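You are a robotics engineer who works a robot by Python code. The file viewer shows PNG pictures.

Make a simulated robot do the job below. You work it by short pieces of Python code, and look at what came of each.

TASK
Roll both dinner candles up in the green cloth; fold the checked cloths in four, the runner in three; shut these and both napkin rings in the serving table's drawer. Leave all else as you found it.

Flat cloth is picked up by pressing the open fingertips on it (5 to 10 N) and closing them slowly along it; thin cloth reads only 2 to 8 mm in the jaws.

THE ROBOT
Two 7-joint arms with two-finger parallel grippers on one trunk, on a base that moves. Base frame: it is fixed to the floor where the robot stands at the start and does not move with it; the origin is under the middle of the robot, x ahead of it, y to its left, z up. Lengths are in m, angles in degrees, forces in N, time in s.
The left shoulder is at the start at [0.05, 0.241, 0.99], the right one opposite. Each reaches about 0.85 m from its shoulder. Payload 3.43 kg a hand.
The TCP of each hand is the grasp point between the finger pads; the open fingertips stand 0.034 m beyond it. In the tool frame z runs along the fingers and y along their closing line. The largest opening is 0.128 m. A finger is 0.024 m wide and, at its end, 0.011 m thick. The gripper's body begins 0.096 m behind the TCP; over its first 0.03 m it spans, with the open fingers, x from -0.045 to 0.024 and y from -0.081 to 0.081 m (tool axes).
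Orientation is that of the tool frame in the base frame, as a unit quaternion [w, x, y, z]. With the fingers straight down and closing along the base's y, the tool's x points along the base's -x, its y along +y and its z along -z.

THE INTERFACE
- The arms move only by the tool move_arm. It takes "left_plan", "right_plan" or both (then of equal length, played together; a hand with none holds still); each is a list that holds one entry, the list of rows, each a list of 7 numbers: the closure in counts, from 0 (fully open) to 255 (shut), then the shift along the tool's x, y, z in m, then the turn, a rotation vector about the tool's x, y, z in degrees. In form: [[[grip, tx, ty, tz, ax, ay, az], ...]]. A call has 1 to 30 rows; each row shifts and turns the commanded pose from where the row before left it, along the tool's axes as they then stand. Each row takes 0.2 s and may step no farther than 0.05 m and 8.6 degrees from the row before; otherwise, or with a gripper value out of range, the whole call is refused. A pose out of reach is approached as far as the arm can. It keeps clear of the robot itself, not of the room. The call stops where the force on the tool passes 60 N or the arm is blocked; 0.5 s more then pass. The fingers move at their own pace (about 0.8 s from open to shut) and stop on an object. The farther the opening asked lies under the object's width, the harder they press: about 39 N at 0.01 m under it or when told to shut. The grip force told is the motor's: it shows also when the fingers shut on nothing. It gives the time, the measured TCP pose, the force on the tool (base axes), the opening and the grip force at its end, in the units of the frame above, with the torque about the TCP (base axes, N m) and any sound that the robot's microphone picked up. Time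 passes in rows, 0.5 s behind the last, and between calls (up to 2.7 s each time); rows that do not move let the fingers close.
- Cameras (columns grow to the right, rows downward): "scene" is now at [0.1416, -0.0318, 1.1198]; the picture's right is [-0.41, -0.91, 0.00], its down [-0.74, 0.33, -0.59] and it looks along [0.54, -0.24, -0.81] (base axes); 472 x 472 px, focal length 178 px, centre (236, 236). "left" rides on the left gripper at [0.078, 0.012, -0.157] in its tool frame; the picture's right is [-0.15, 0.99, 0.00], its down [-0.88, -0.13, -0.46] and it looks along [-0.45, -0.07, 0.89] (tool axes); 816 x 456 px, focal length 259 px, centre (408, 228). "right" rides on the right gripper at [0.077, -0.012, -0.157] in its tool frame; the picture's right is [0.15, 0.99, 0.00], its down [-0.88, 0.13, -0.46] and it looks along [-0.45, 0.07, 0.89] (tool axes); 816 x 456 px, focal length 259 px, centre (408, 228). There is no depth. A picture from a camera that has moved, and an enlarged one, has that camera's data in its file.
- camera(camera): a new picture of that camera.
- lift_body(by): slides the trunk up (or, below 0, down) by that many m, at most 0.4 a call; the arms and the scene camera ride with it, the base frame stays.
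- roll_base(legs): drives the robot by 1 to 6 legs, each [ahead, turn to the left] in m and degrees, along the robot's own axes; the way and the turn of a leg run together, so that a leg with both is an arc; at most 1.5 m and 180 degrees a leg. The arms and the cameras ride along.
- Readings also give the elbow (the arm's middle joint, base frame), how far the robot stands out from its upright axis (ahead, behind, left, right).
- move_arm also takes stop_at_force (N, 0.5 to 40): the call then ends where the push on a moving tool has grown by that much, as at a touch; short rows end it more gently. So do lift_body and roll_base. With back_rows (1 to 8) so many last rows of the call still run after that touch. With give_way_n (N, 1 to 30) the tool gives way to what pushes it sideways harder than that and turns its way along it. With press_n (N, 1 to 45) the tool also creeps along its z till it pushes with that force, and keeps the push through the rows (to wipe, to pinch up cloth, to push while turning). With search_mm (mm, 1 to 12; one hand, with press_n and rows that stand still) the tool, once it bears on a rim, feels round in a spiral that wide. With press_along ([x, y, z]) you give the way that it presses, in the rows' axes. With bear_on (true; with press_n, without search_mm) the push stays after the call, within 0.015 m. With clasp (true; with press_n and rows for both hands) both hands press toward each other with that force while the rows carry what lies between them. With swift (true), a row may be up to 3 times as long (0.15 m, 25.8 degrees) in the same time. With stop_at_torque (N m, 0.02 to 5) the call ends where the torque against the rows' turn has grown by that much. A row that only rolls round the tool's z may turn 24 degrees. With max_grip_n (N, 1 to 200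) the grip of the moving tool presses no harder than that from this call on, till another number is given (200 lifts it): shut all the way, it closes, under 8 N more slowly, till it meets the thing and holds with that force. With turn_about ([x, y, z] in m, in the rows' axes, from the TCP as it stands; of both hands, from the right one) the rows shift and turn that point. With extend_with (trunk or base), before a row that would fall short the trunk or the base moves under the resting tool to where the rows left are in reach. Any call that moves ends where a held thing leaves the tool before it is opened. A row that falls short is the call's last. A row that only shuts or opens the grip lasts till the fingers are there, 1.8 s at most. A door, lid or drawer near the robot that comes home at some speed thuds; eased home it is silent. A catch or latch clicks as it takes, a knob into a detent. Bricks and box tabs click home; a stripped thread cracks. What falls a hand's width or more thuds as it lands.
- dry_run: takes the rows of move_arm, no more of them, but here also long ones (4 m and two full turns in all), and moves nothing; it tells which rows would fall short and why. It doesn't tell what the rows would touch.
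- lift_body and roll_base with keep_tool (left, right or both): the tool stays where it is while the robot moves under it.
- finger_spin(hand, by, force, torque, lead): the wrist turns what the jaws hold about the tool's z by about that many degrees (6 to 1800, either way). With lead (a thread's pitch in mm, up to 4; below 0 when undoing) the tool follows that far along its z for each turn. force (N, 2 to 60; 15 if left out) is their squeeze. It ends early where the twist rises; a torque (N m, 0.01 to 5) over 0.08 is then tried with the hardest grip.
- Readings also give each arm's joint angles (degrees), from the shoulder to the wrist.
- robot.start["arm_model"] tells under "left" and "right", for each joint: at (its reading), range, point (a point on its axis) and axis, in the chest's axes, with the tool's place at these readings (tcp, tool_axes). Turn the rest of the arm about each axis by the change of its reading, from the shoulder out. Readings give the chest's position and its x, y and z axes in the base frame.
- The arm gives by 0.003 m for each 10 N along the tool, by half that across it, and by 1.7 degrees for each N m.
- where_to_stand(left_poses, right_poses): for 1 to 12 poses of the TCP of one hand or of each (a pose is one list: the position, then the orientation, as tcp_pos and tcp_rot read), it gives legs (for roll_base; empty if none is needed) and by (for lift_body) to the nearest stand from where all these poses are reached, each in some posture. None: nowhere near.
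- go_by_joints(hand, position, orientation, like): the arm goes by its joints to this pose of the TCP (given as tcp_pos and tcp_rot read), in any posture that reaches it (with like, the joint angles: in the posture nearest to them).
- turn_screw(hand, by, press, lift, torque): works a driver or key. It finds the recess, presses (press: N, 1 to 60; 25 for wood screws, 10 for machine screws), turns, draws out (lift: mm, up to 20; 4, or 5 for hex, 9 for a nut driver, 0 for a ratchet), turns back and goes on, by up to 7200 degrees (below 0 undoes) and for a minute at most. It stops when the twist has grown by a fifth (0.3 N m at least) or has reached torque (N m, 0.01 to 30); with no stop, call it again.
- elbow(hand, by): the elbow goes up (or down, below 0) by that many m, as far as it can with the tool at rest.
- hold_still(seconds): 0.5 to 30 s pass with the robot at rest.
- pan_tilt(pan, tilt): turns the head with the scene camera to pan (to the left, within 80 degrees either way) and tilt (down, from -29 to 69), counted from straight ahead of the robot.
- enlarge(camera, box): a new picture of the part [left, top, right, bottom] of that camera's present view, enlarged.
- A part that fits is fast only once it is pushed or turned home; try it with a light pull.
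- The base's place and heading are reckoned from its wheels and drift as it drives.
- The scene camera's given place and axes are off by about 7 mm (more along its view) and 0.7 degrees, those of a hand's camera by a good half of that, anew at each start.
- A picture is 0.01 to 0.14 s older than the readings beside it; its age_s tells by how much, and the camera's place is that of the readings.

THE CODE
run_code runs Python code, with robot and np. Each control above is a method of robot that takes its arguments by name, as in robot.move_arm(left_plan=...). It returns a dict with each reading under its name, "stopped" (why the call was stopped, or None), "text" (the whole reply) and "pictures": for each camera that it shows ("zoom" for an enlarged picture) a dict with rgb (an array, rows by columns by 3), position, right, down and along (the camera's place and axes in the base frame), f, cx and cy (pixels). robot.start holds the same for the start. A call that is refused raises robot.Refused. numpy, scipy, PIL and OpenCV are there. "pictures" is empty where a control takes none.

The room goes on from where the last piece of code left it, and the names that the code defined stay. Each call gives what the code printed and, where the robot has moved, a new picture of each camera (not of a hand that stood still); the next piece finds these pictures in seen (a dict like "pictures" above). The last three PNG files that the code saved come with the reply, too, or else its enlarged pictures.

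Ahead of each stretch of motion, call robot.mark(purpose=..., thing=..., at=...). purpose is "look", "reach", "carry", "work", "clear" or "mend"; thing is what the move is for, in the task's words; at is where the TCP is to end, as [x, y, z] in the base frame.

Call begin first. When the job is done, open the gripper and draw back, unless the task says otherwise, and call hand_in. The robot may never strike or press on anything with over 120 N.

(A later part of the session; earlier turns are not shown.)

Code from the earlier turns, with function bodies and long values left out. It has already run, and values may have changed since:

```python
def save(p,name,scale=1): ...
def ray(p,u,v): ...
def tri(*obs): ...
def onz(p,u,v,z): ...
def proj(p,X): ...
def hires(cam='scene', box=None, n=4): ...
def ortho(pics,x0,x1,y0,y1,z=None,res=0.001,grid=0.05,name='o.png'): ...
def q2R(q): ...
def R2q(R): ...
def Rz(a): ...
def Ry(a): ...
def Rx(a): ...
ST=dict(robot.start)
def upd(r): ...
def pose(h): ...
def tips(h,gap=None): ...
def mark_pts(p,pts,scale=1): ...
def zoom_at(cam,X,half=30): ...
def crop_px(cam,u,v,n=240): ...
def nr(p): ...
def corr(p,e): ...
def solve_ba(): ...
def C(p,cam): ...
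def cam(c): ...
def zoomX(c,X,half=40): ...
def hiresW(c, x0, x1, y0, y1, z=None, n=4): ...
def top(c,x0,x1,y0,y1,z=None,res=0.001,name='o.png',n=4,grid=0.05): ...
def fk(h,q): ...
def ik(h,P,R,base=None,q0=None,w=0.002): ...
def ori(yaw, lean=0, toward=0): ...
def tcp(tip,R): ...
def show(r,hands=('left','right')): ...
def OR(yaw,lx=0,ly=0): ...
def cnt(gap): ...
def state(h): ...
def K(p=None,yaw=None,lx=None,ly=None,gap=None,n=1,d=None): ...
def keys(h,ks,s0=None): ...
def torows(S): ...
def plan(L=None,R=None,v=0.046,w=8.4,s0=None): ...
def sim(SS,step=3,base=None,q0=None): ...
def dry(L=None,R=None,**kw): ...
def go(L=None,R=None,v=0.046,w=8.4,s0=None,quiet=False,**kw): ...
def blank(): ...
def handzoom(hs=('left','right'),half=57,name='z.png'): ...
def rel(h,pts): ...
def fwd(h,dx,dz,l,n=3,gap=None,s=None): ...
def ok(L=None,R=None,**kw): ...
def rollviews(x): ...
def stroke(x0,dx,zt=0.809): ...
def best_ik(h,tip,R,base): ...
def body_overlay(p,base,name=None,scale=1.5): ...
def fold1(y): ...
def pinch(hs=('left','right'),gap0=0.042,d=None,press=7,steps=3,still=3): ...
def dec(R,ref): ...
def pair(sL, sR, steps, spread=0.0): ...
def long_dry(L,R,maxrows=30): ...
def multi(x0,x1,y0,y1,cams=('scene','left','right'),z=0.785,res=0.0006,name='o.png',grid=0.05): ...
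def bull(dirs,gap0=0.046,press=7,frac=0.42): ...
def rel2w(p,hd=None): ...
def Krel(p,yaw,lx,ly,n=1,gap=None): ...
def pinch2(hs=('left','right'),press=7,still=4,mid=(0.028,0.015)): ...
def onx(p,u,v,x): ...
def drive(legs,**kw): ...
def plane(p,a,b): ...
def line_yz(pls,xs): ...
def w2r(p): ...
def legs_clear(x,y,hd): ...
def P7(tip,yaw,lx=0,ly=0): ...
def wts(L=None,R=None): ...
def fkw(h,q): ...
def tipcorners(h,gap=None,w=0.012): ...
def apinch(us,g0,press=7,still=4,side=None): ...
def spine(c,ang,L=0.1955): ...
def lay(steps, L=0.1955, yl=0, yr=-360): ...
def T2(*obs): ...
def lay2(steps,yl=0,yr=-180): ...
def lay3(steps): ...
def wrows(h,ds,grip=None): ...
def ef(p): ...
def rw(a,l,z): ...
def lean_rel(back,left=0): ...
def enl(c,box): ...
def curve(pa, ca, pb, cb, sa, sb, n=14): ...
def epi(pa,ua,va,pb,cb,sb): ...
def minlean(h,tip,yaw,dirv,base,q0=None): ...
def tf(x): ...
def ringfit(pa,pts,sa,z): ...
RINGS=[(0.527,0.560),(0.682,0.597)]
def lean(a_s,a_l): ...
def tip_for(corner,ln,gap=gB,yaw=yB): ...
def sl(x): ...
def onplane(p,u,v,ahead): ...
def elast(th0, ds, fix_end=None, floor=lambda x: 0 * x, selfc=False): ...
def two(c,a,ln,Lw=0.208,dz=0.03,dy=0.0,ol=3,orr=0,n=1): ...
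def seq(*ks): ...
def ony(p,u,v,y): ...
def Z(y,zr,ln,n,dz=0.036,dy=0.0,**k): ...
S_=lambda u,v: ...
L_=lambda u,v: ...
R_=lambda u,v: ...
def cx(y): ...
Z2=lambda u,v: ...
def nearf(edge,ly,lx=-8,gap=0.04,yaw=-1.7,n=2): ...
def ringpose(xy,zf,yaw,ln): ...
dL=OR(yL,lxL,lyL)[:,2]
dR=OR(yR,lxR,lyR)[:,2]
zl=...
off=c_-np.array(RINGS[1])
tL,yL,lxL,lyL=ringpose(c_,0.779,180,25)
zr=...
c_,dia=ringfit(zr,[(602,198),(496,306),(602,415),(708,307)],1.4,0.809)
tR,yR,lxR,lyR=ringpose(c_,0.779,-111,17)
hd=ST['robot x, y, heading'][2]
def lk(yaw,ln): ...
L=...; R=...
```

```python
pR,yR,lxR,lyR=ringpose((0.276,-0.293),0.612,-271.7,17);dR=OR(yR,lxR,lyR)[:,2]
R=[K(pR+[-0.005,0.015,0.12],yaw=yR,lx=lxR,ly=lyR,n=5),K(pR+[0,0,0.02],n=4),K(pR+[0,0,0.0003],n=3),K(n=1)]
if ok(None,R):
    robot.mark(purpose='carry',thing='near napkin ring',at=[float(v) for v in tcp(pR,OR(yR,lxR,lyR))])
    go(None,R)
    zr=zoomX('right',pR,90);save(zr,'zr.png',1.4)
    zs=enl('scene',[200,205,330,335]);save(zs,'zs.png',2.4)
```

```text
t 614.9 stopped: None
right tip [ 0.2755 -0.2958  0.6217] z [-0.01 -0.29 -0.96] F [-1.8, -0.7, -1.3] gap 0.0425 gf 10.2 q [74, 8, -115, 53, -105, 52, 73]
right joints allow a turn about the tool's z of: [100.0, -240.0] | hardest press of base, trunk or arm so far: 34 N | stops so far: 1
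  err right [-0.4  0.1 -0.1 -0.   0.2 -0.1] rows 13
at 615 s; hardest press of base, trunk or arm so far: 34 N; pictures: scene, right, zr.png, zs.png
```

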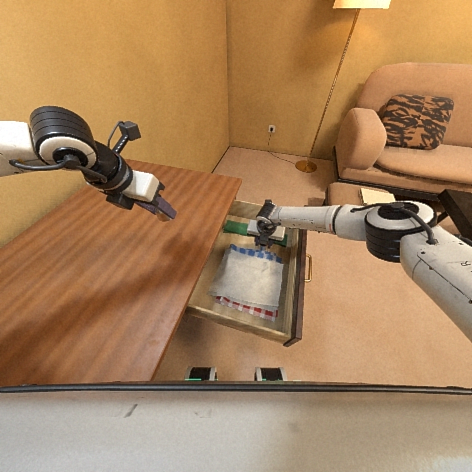

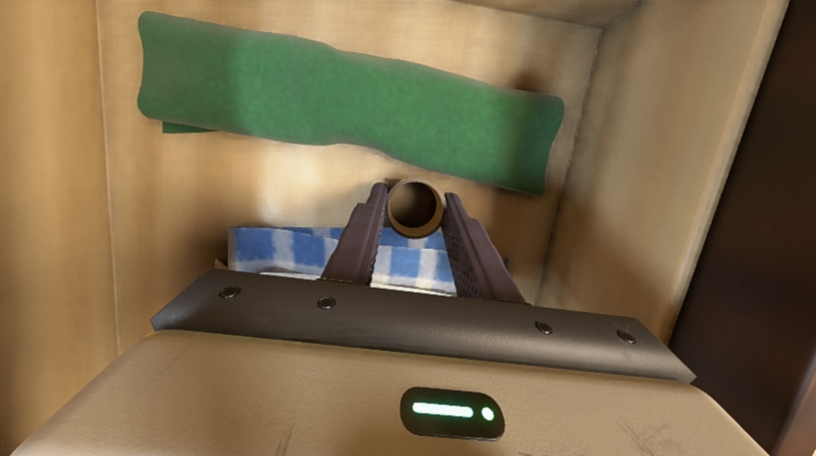

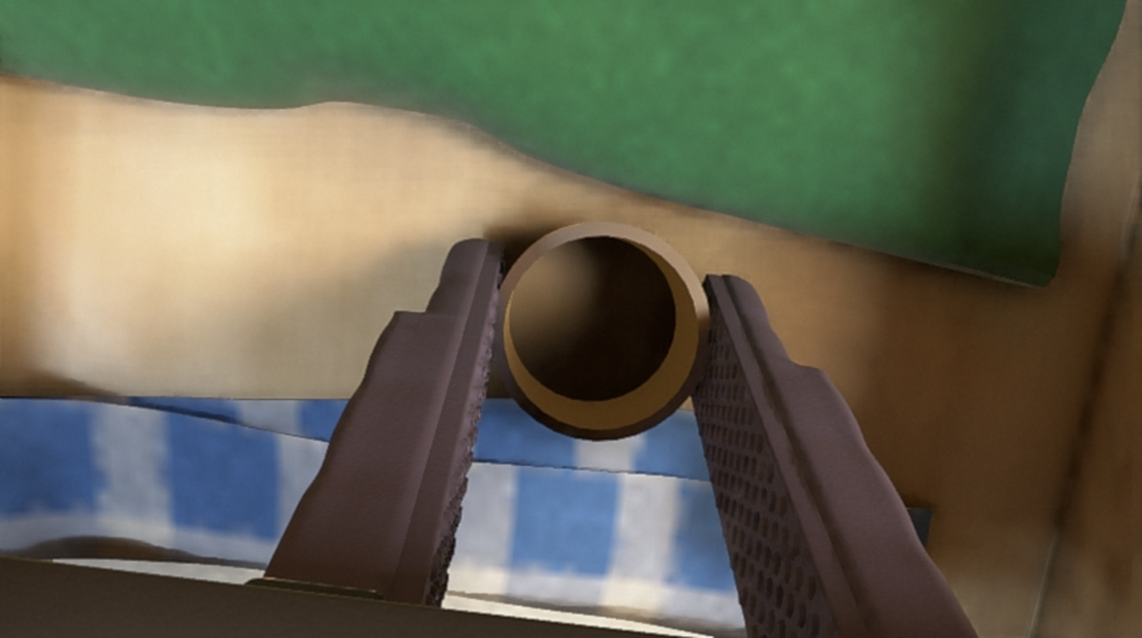

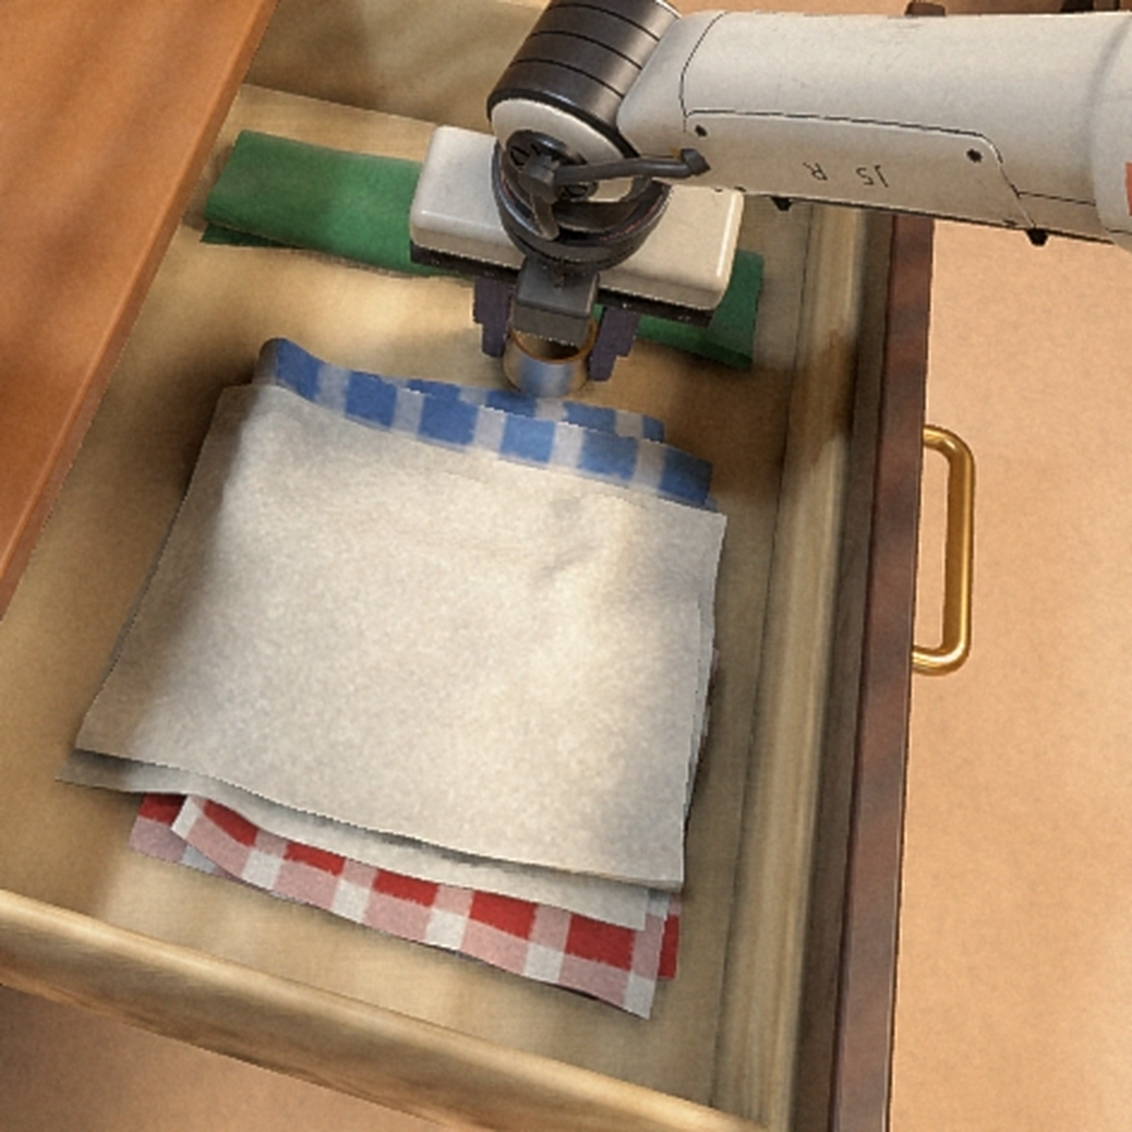

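```python
pL,yL,lxL,lyL=ringpose((0.346,-0.292),0.611,88.3,25);dL=OR(yL,lxL,lyL)[:,2]
go(None,[K(d=np.array([0,0,-0.0015]),n=1),K(gap=0.053,n=1),K(n=1)])
R=[K(d=-0.07*dR,n=3),K((0.225,-0.235,0.80),yaw=-255,lx=-6,ly=14,n=4),K((0.06,-0.195,0.80),yaw=-200,lx=-24,ly=4,gap=0.02,n=6),K((0.045,-0.194,0.72),yaw=-182,lx=-30,ly=0,gap=0.0,n=4),K((0.055,-0.194,0.675),n=3),K(n=1)]
L=[K(n=3),K((0.52,-0.15,0.89),n=4),K((0.35,-0.245,0.80),yaw=yL,lx=lxL,ly=lyL,n=6),K(pL+[0,0,0.02],n=4),K(pL+[0,0,0.0],n=3),K(n=1)]
if ok(L,R):
    robot.mark(purpose='carry',thing='far napkin ring',at=[float(v) for v in tcp(pL,OR(yL,lxL,lyL))])
    go(L,R)
    zl=zoomX('left',pL,90);save(zl,'zl.png',1.4)
    zr=zoomX('right',(0.09,-0.195,0.677),110);save(zr,'zr.png',1.4)
    zs=enl('scene',[210,205,340,335]);save(zs,'zs.png',2.4)
```

```text
t 616.0 stopped: None
right tip [ 0.2758 -0.2955  0.6207] z [-0.01 -0.29 -0.96] F [-1.1, -0.5, -0.6] gap 0.0533 gf 0.1 q [74, 8, -115, 53, -105, 52, 73]
right joints allow a turn about the tool's z of: [100.0, -240.0] | hardest press of base, trunk or arm so far: 34 N | stops so far: 1
  err right [0.3 0.3 0.5 0.  0.  0. ] rows 3
t 621.2 stopped: None
left tip [ 0.3456 -0.2961  0.6206] z [-0.01 -0.42 -0.91] F [0.6, 0.2, 0.3] gap 0.0429 gf 10.6 q [65, -11, -105, 32, -114, 44, 43]
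right tip [ 0.0551 -0.1942  0.6737] z [ 0.51 -0.   -0.86] F [-0.6, -0.7, -0.8] gap 0.0 gf 2.9 q [74, 65, -111, 84, -57, 42, -77]
left joints allow a turn about the tool's z of: [210.0, -130.0] | right joints allow a turn about the tool's z of: [260.0, -100.0] | hardest press of base, trunk or arm so far: 34 N | stops so far: 1
  err left [-0.3  0.2 -0.4  0.1 -0.2 -0. ] rows 24
  err right [ 0.1 -0.2 -1.3 -0.1 -0.4  0.1] rows 24
at 621 s; hardest press of base, trunk or arm so far: 34 N; pictures: scene, right, left, zl.png, zr.png, zs.png
```

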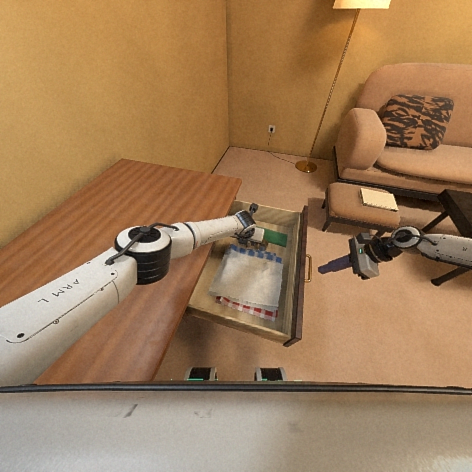

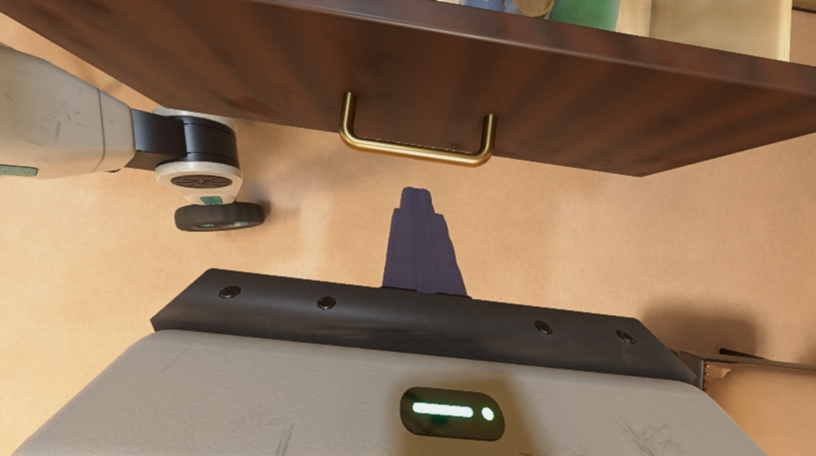

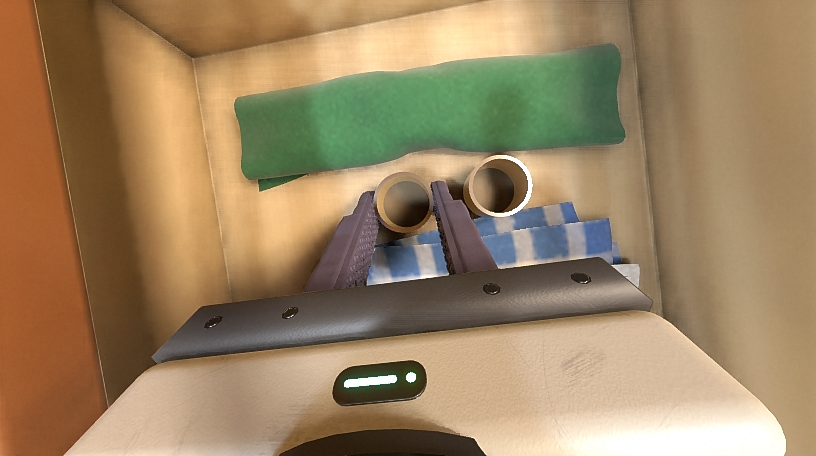

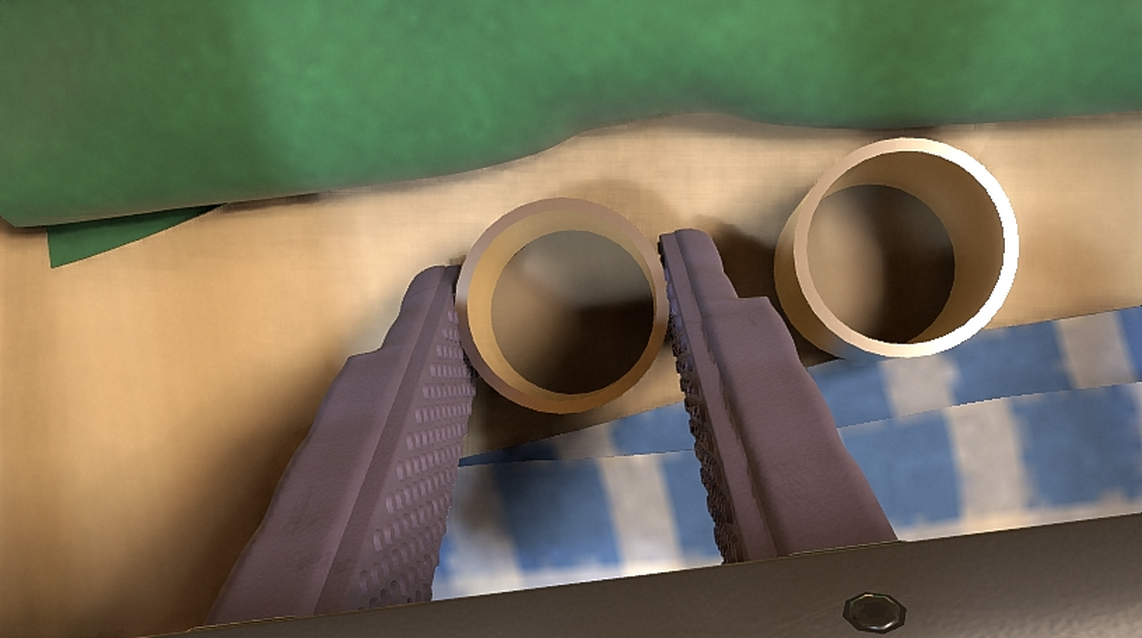

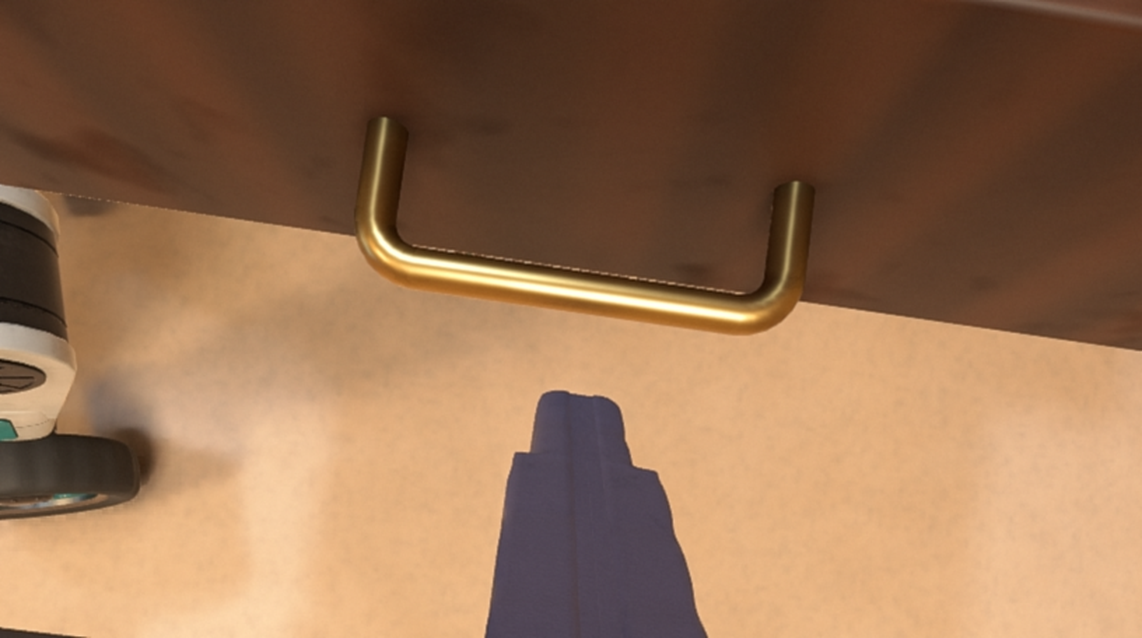

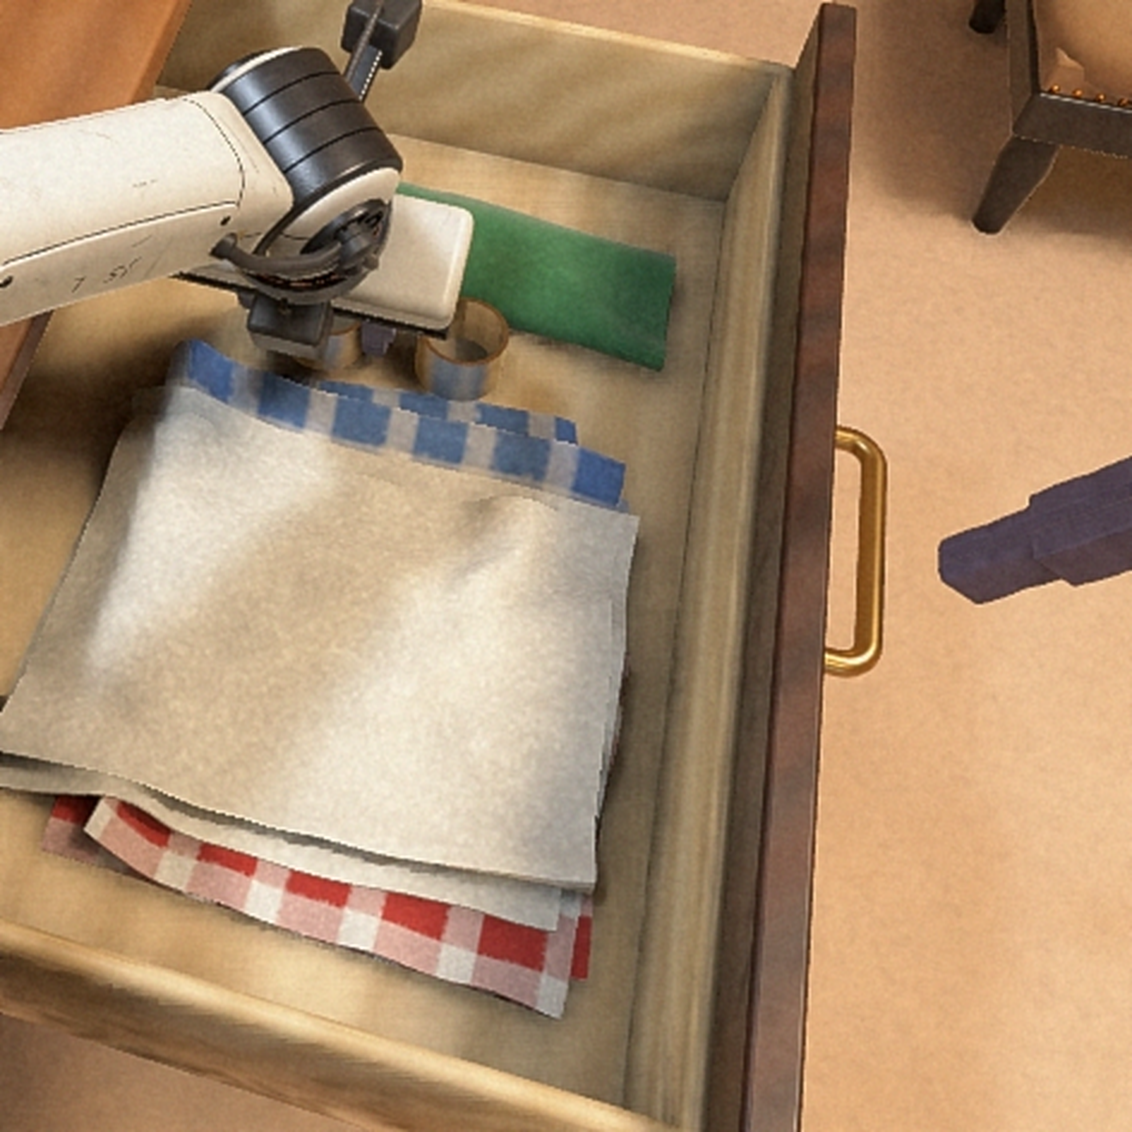

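```python
S_=lambda u,v:(zs,u/2.4,v/2.4);R_=lambda u,v:(zr,u/1.4,v/1.4)
print('handle',T2(S_(866,657),R_(385,255)),T2(S_(870,445),R_(775,310)))
L=[K(d=np.array([0,0,-0.001]),n=1),K(gap=0.053,n=1),K(n=1),K(d=-0.07*dL,n=3),K((0.37,-0.19,0.82),n=4),K((0.60,0.0,0.95),yaw=55,lx=3,ly=18,gap=0.07,n=8)]
if ok(L):
    robot.mark(purpose='clear',thing='far napkin ring',at=[0.60,0.01,0.98])
    go(L,max_grip_n=200)
    zs=enl('scene',[185,195,335,345]);save(zs,'zs.png',2.6)
    multi(0.10,0.50,-0.46,0.08,cams=('scene',),z=0.62,res=0.0005)
```

```text
handle ([0.0945, -0.1401, 0.6831], 0.0006) ([0.0927, -0.2422, 0.6825], 0.0014)
t 625.7 stopped: None
left tip [ 0.6022 -0.0013  0.9498] z [-0.06 -0.31 -0.95] F [0.0, -1.1, 0.1] gap 0.0699 gf 0.0 q [111, 76, -96, 130, -86, 82, 6]
left joints allow a turn about the tool's z of: [170.0, -160.0] | hardest press of base, trunk or arm so far: 34 N | stops so far: 1
  err left [ 2.2 -1.3 -0.2 -0.1  0.4  0.2] rows 19
at 626 s; hardest press of base, trunk or arm so far: 34 N; pictures: scene, left, zs.png, o.png
```

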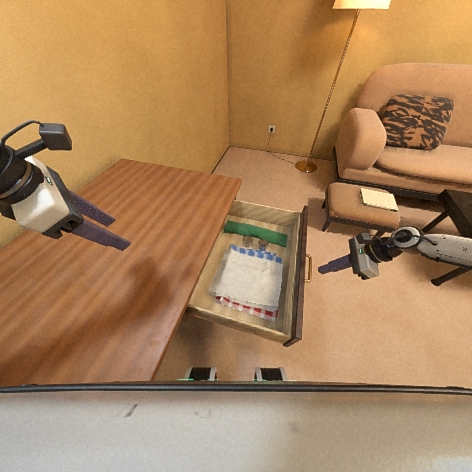

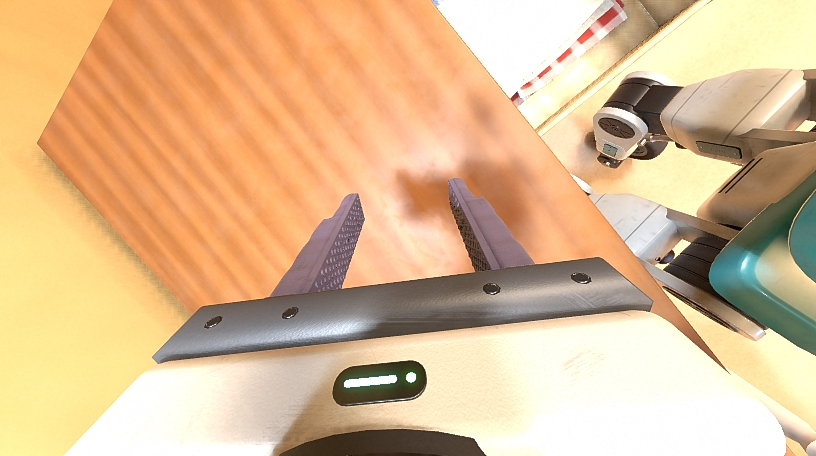

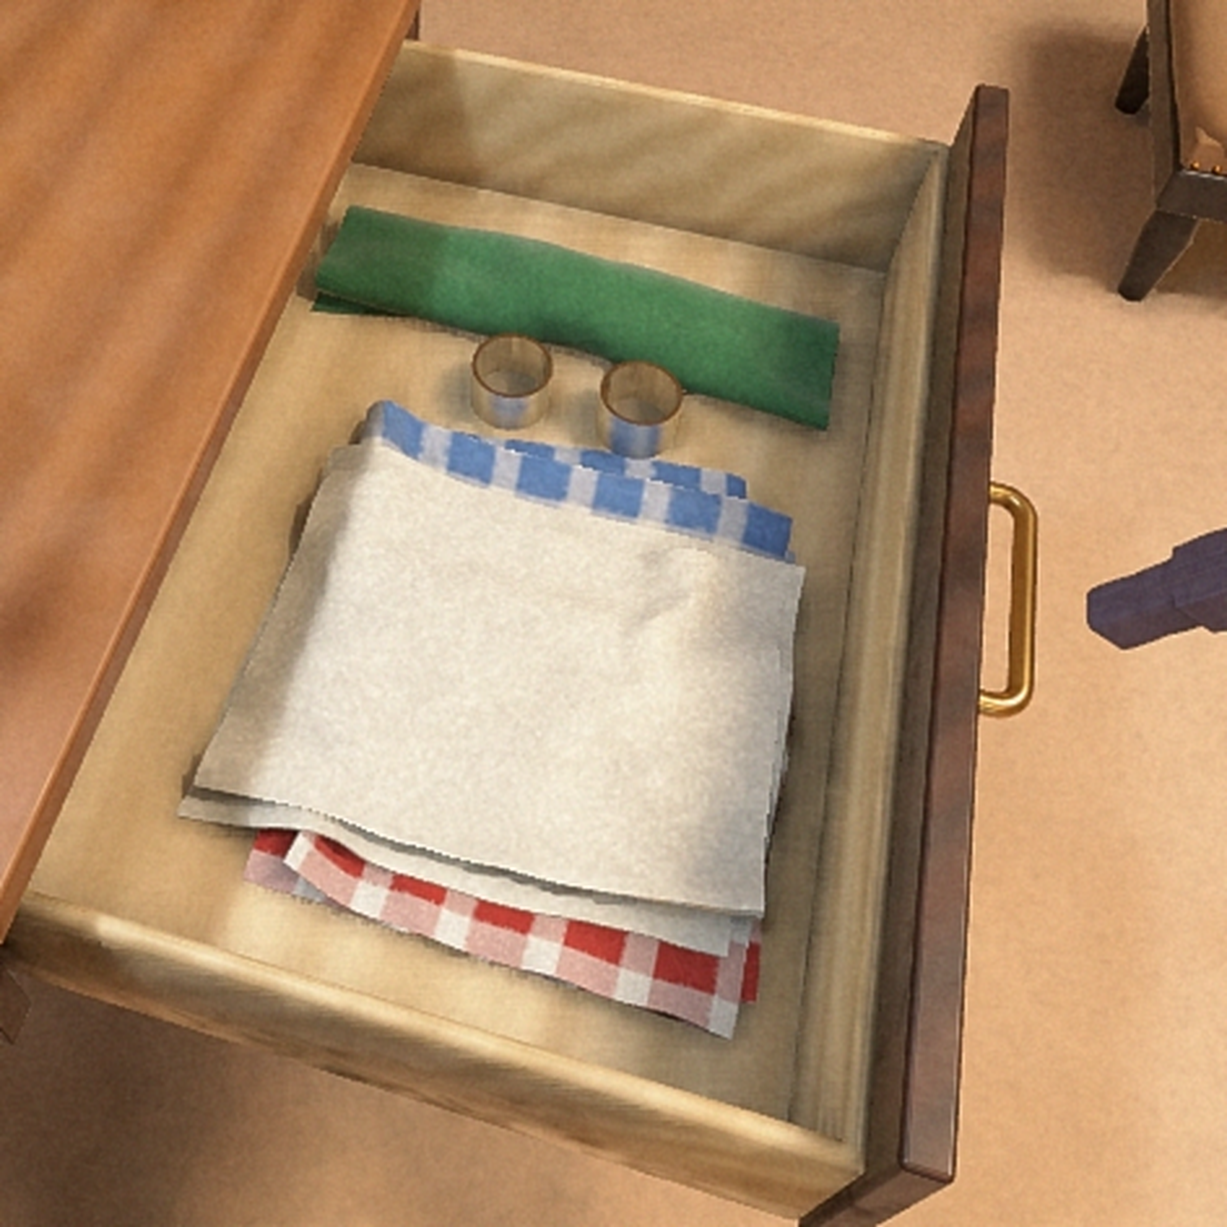

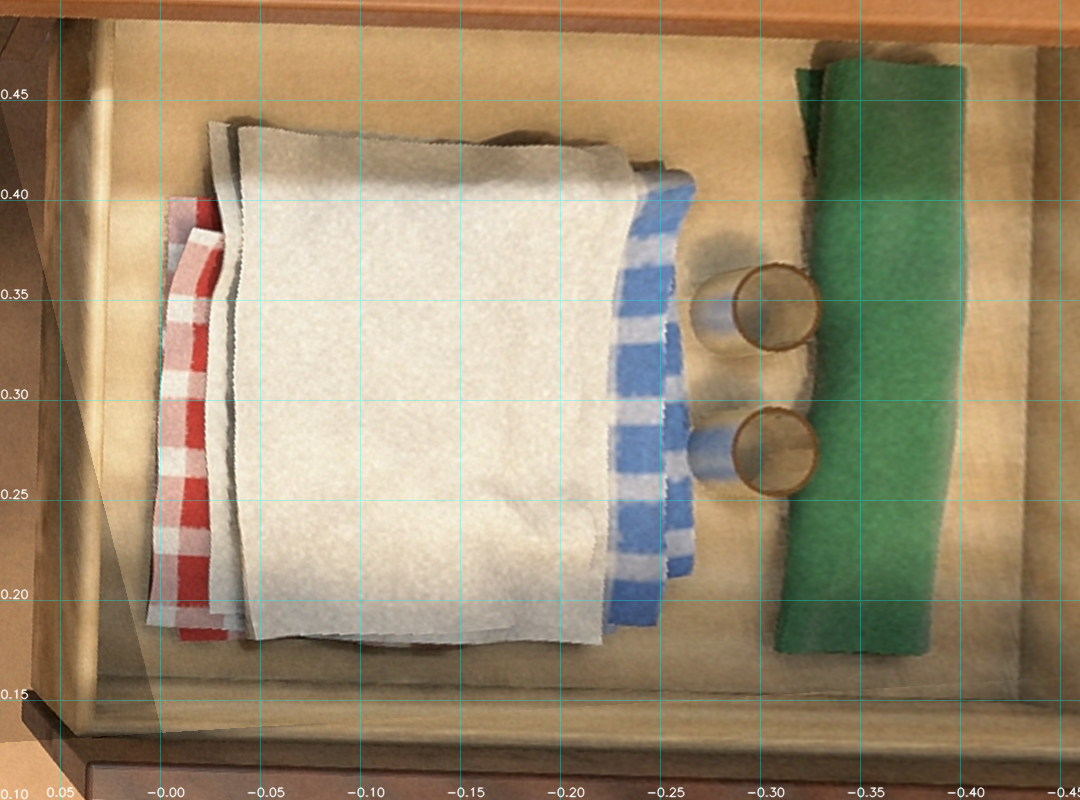

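```python
R=[K((0.078,-0.1925,0.662),n=2),K((0.12,-0.194,0.662),n=3),K((0.34,-0.201,0.662),n=8),K((0.385,-0.2025,0.662),n=3),K(n=2)]
if ok(None,R+[K((0.43,-0.204,0.662),n=2)]):
    robot.mark(purpose='work',thing="serving table's drawer",at=[0.40,-0.203,0.691])
    go(None,R)
    print(ST.get('right_mean force'))
    zs=enl('scene',[170,190,300,320]);save(zs,'zs.png',2.0)
```

```text
t 629.4 stopped: None
right tip [ 0.3752 -0.202   0.6561] z [ 0.49  0.   -0.87] F [-16.1, 0.9, -5.0] gap 0.0 gf 2.3 q [78, 16, -118, 66, -67, 32, -38]
right joints allow a turn about the tool's z of: [240.0, -130.0] | hardest press of base, trunk or arm so far: 34 N | stops so far: 1
  err right [-9.8  0.5 -5.9  0.   1.3 -0.1] rows 18
[-15.71, 0.64, -4.94]
at 629 s; hardest press of base, trunk or arm so far: 34 N; pictures: scene, right, zs.png
```

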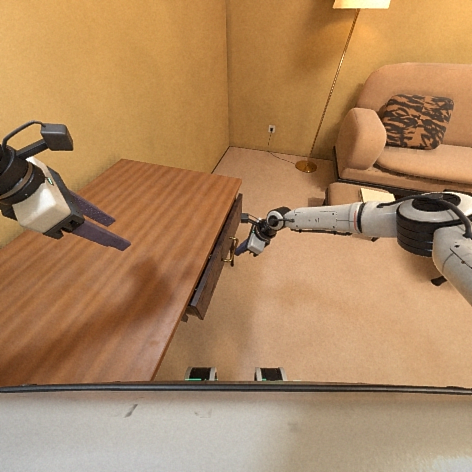

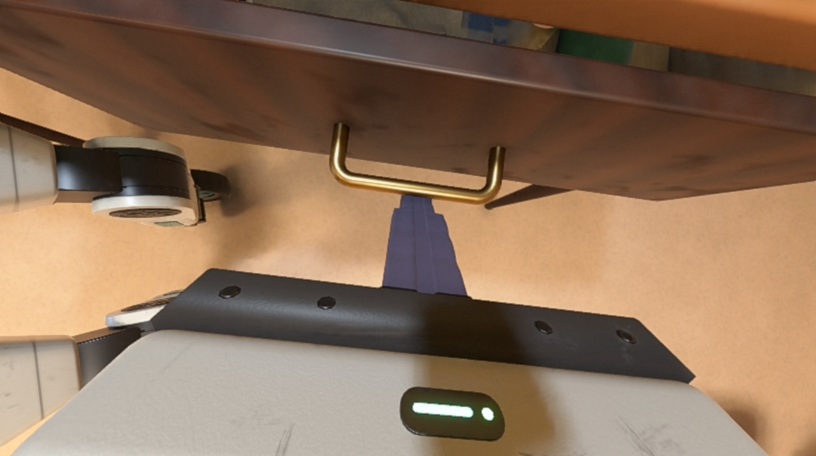

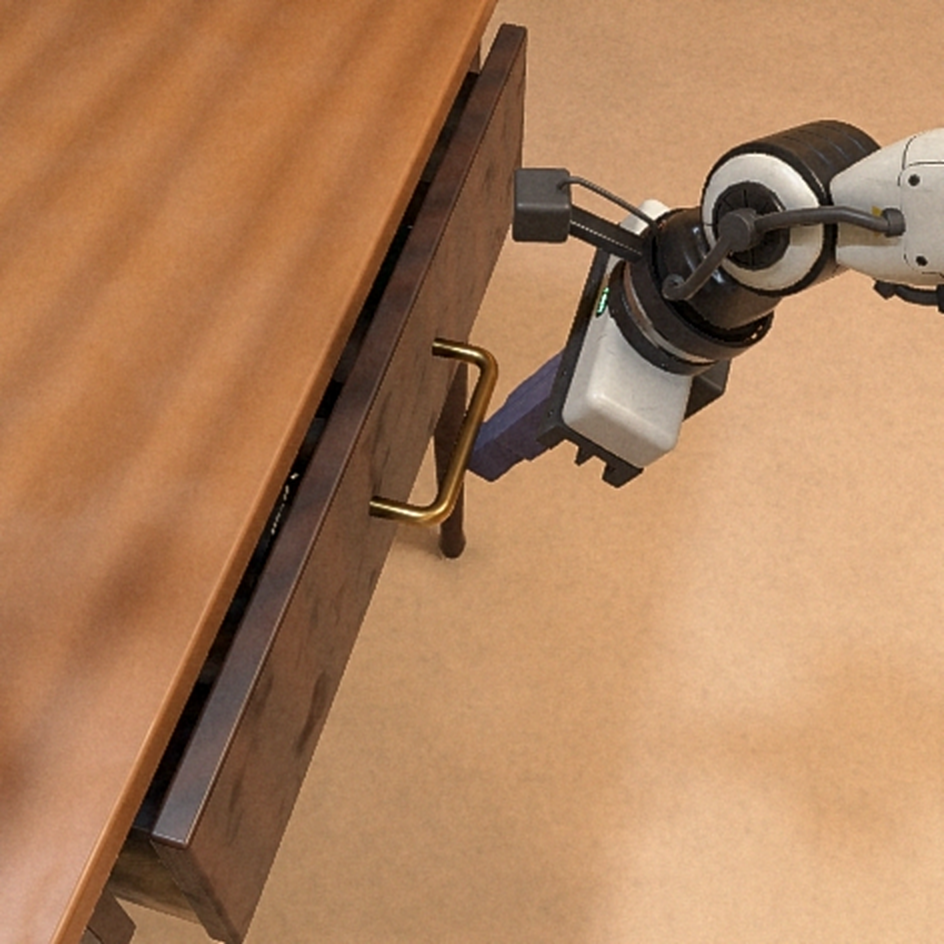

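```python
R=[K(d=np.array([0.07,-0.0023,0]),n=14)]
robot.mark(purpose='work',thing="serving table's drawer",at=[0.405,-0.204,0.688])
r=go(None,R,stop_at_force=12)
print(r['text'][:300])
zs=enl('scene',[170,190,300,320]);save(zs,'zs.png',2.0)
zr=cam('right');save(zr,'zr.png',1.4)
```

```text
t 632.5 stopped: stopped in row 13 (right hand): the force on the tool changed by as much as was asked; the commanded pose now lies on the row's line, as far along as the tool got
right tip [ 0.4236 -0.2039  0.6555] z [ 0.47  0.   -0.88] F [-3.0, -0.1, -0.2] gap 0.0 gf 2.4 q [76, 8, -116, 56, -66, 36, -38]
right joints allow a turn about the tool's z of: [230.0, -130.0] | heard: thud | hardest press of base, trunk or arm so far: 34 N | stops so far: 1 | stopped in row 13 (right hand): the force on the tool changed by as much as was asked; the commanded pose now lies on the row's line, as far along as the tool got
  err right [-21.6   0.4  -0.6   0.1   0.9  -0.2] rows 14
time_s: 632.5
left_tcp_pos: [0.604, 0.0096, 0.9819]
left_tcp_rot: [-0.097, -0.456, 0.875, -0.127]
left_force: [-0.4, 0.5, -0.8]
left_moment: [-0.29, -0.33, -0.15]
left_finger_gap: 0.0699
left_grip_force: 0.0
left_joint angles: [110.6, 75.7, -95.5, 130.0, -86.2, 81.9, 6.0]
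left_elbow: [0.797, 0.32, 1
at 632 s; hardest press of base, trunk or arm so far: 34 N; pictures: scene, right, zs.png, zr.png
```

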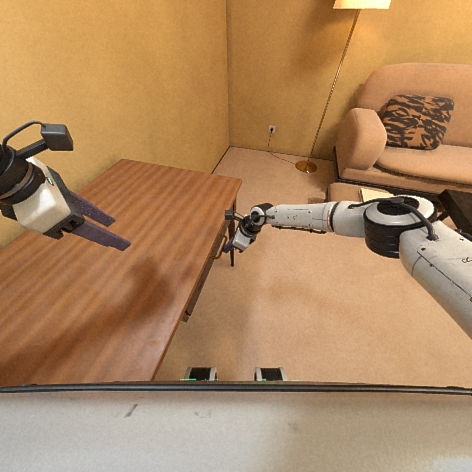

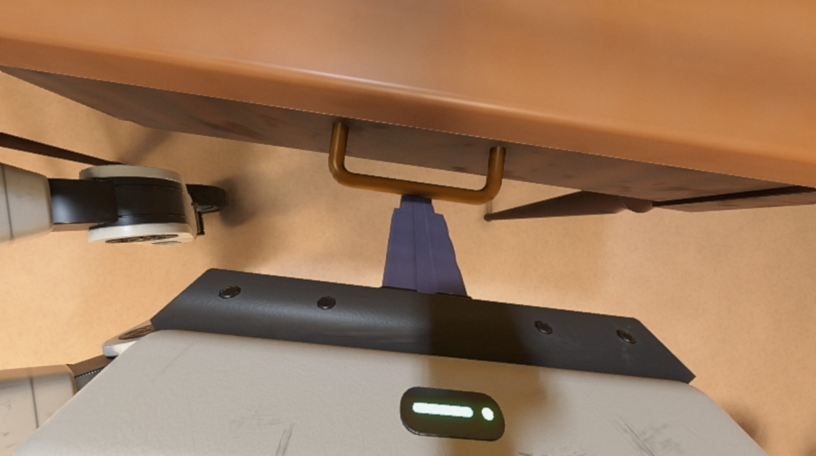

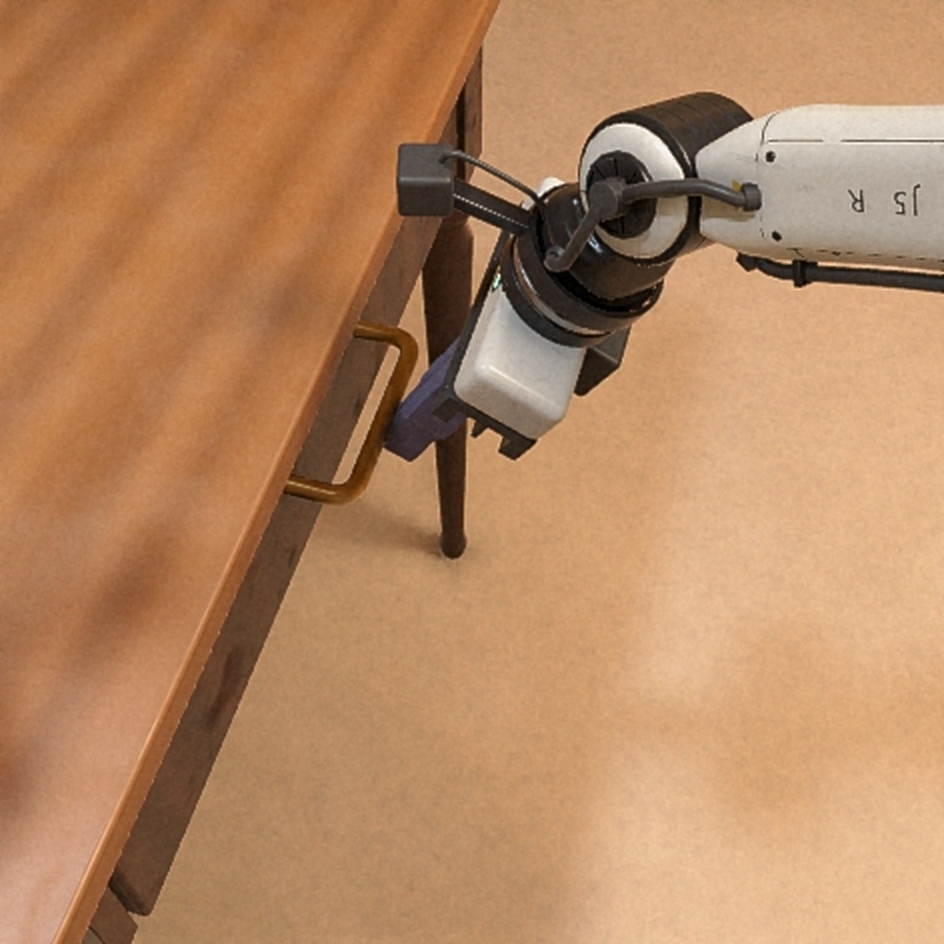

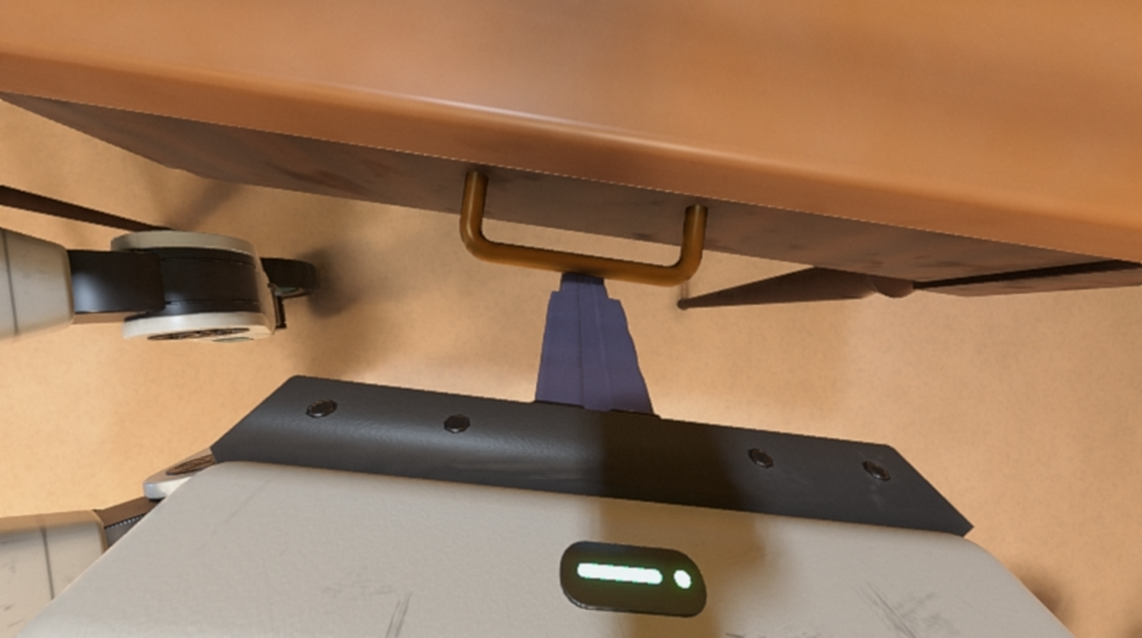

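```python
S_=lambda u,v:(zs,u/2,v/2)
print('handle',T2(S_(347,492),R_(473,245)),T2(S_(408,340),R_(688,272)))
R=[K(d=np.array([-0.05,0.002,0.01]),n=3),K((0.20,-0.14,0.78),gap=0.07,lx=-26,n=6)]
if ok(None,R):
    robot.mark(purpose='clear',thing="serving table's drawer",at=[0.185,-0.14,0.81])
    go(None,R,max_grip_n=200)
    zs=enl('scene',[150,170,310,330]);save(zs,'zs.png',2.0)
    zr=cam('right');save(zr,'zr.png',1.4)
```

```text
handle ([0.4324, -0.1486, 0.6824], 0.0002) ([0.43, -0.2516, 0.6847], 0.0008)
t 635.0 stopped: None
right tip [ 0.201  -0.139   0.7793] z [ 0.45 -0.   -0.89] F [-0.4, 0.0, -0.6] gap 0.0699 gf 0.1 q [101, 54, -125, 111, -80, 39, -26]
right joints allow a turn about the tool's z of: [210.0, -140.0] | hardest press of base, trunk or arm so far: 34 N | stops so far: 1
  err right [ 1.   1.  -0.7 -0.2 -0.6  0.4] rows 10
at 635 s; hardest press of base, trunk or arm so far: 34 N; pictures: scene, right, zs.png, zr.png
```

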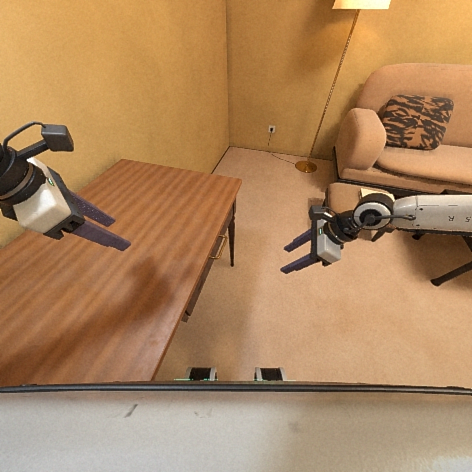

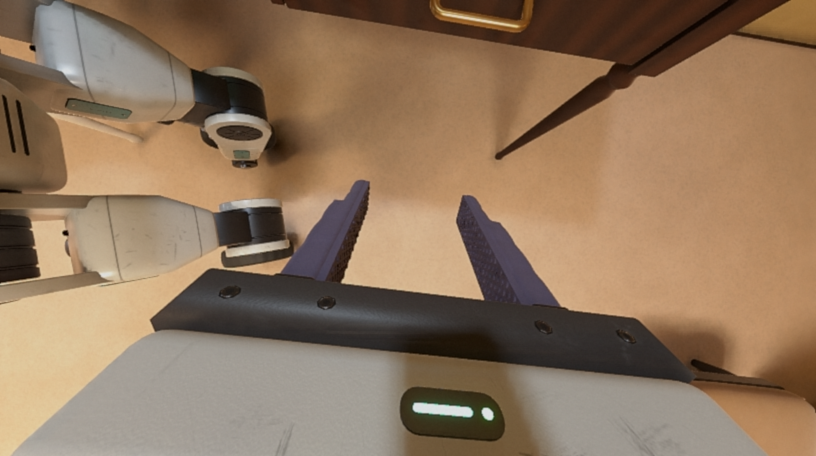

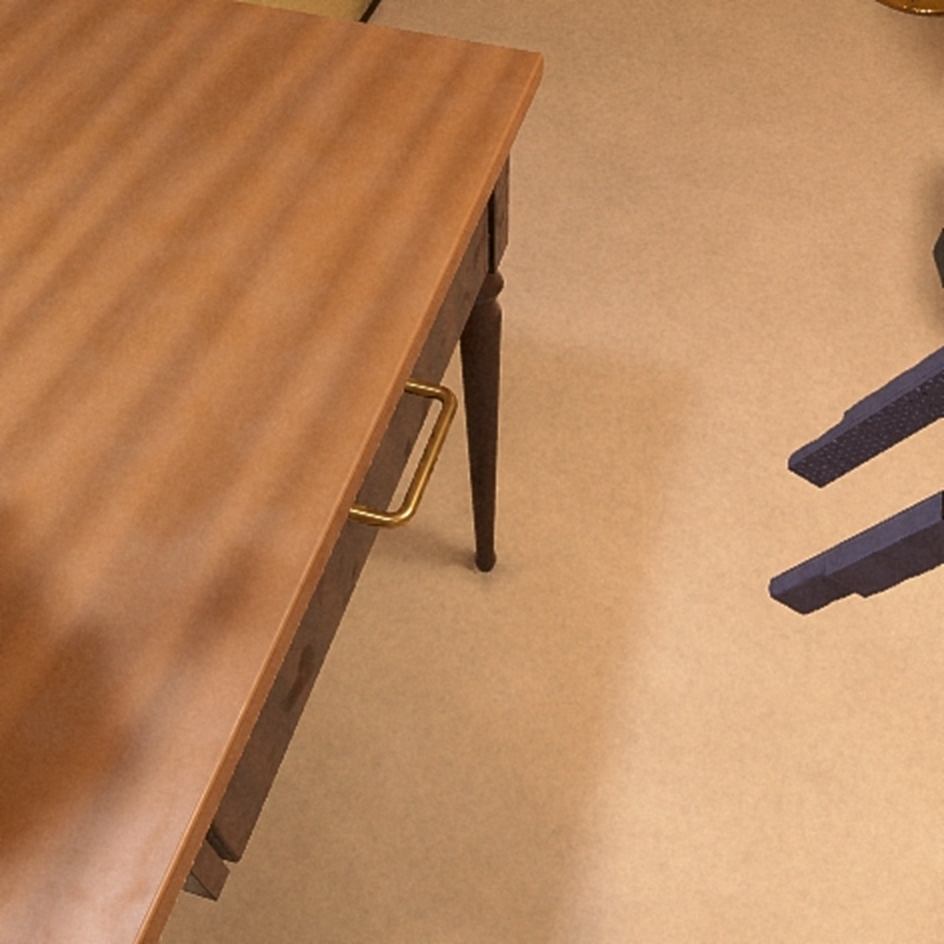

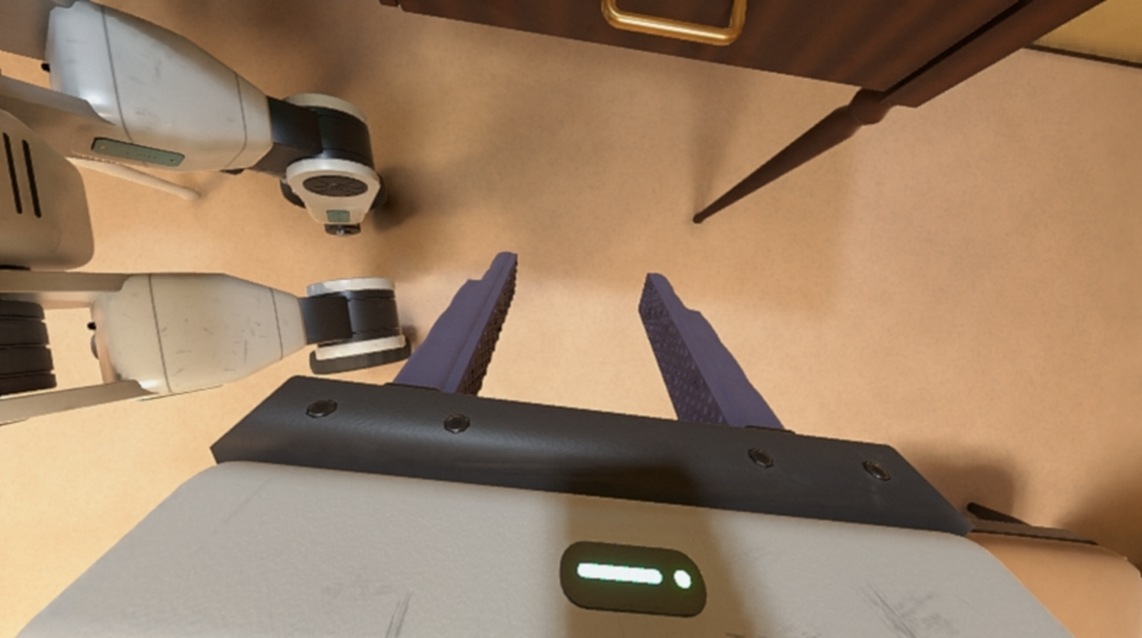

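```python
print('handle',T2(S_(397,519),R_(614,18)),T2(S_(449,397),R_(731,35)))
print('front bottom corner',T2(S_(238,860),R_(404,11)),'frame',T2(S_(218,899),R_(381,3)))
print(ST['left_finger_gap'],ST['right_finger_gap'],state('left')[:3].round(2),state('right')[:3].round(2))
```

```text
handle ([0.435, -0.1515, 0.6731], 0.0016) ([0.4283, -0.2499, 0.6812], 0.0023)
front bottom corner ([0.4724, 0.0553, 0.6002], 0.0015) frame ([0.4752, 0.0779, 0.6019], 0.0008)
0.0699 0.0699 [ 0.6  -0.    0.95] [ 0.2  -0.14  0.78]
at 635 s; hardest press of base, trunk or arm so far: 34 N; pictures: none, as the robot has not moved
```

Request:
hand_in()

```text
Handed in.
```

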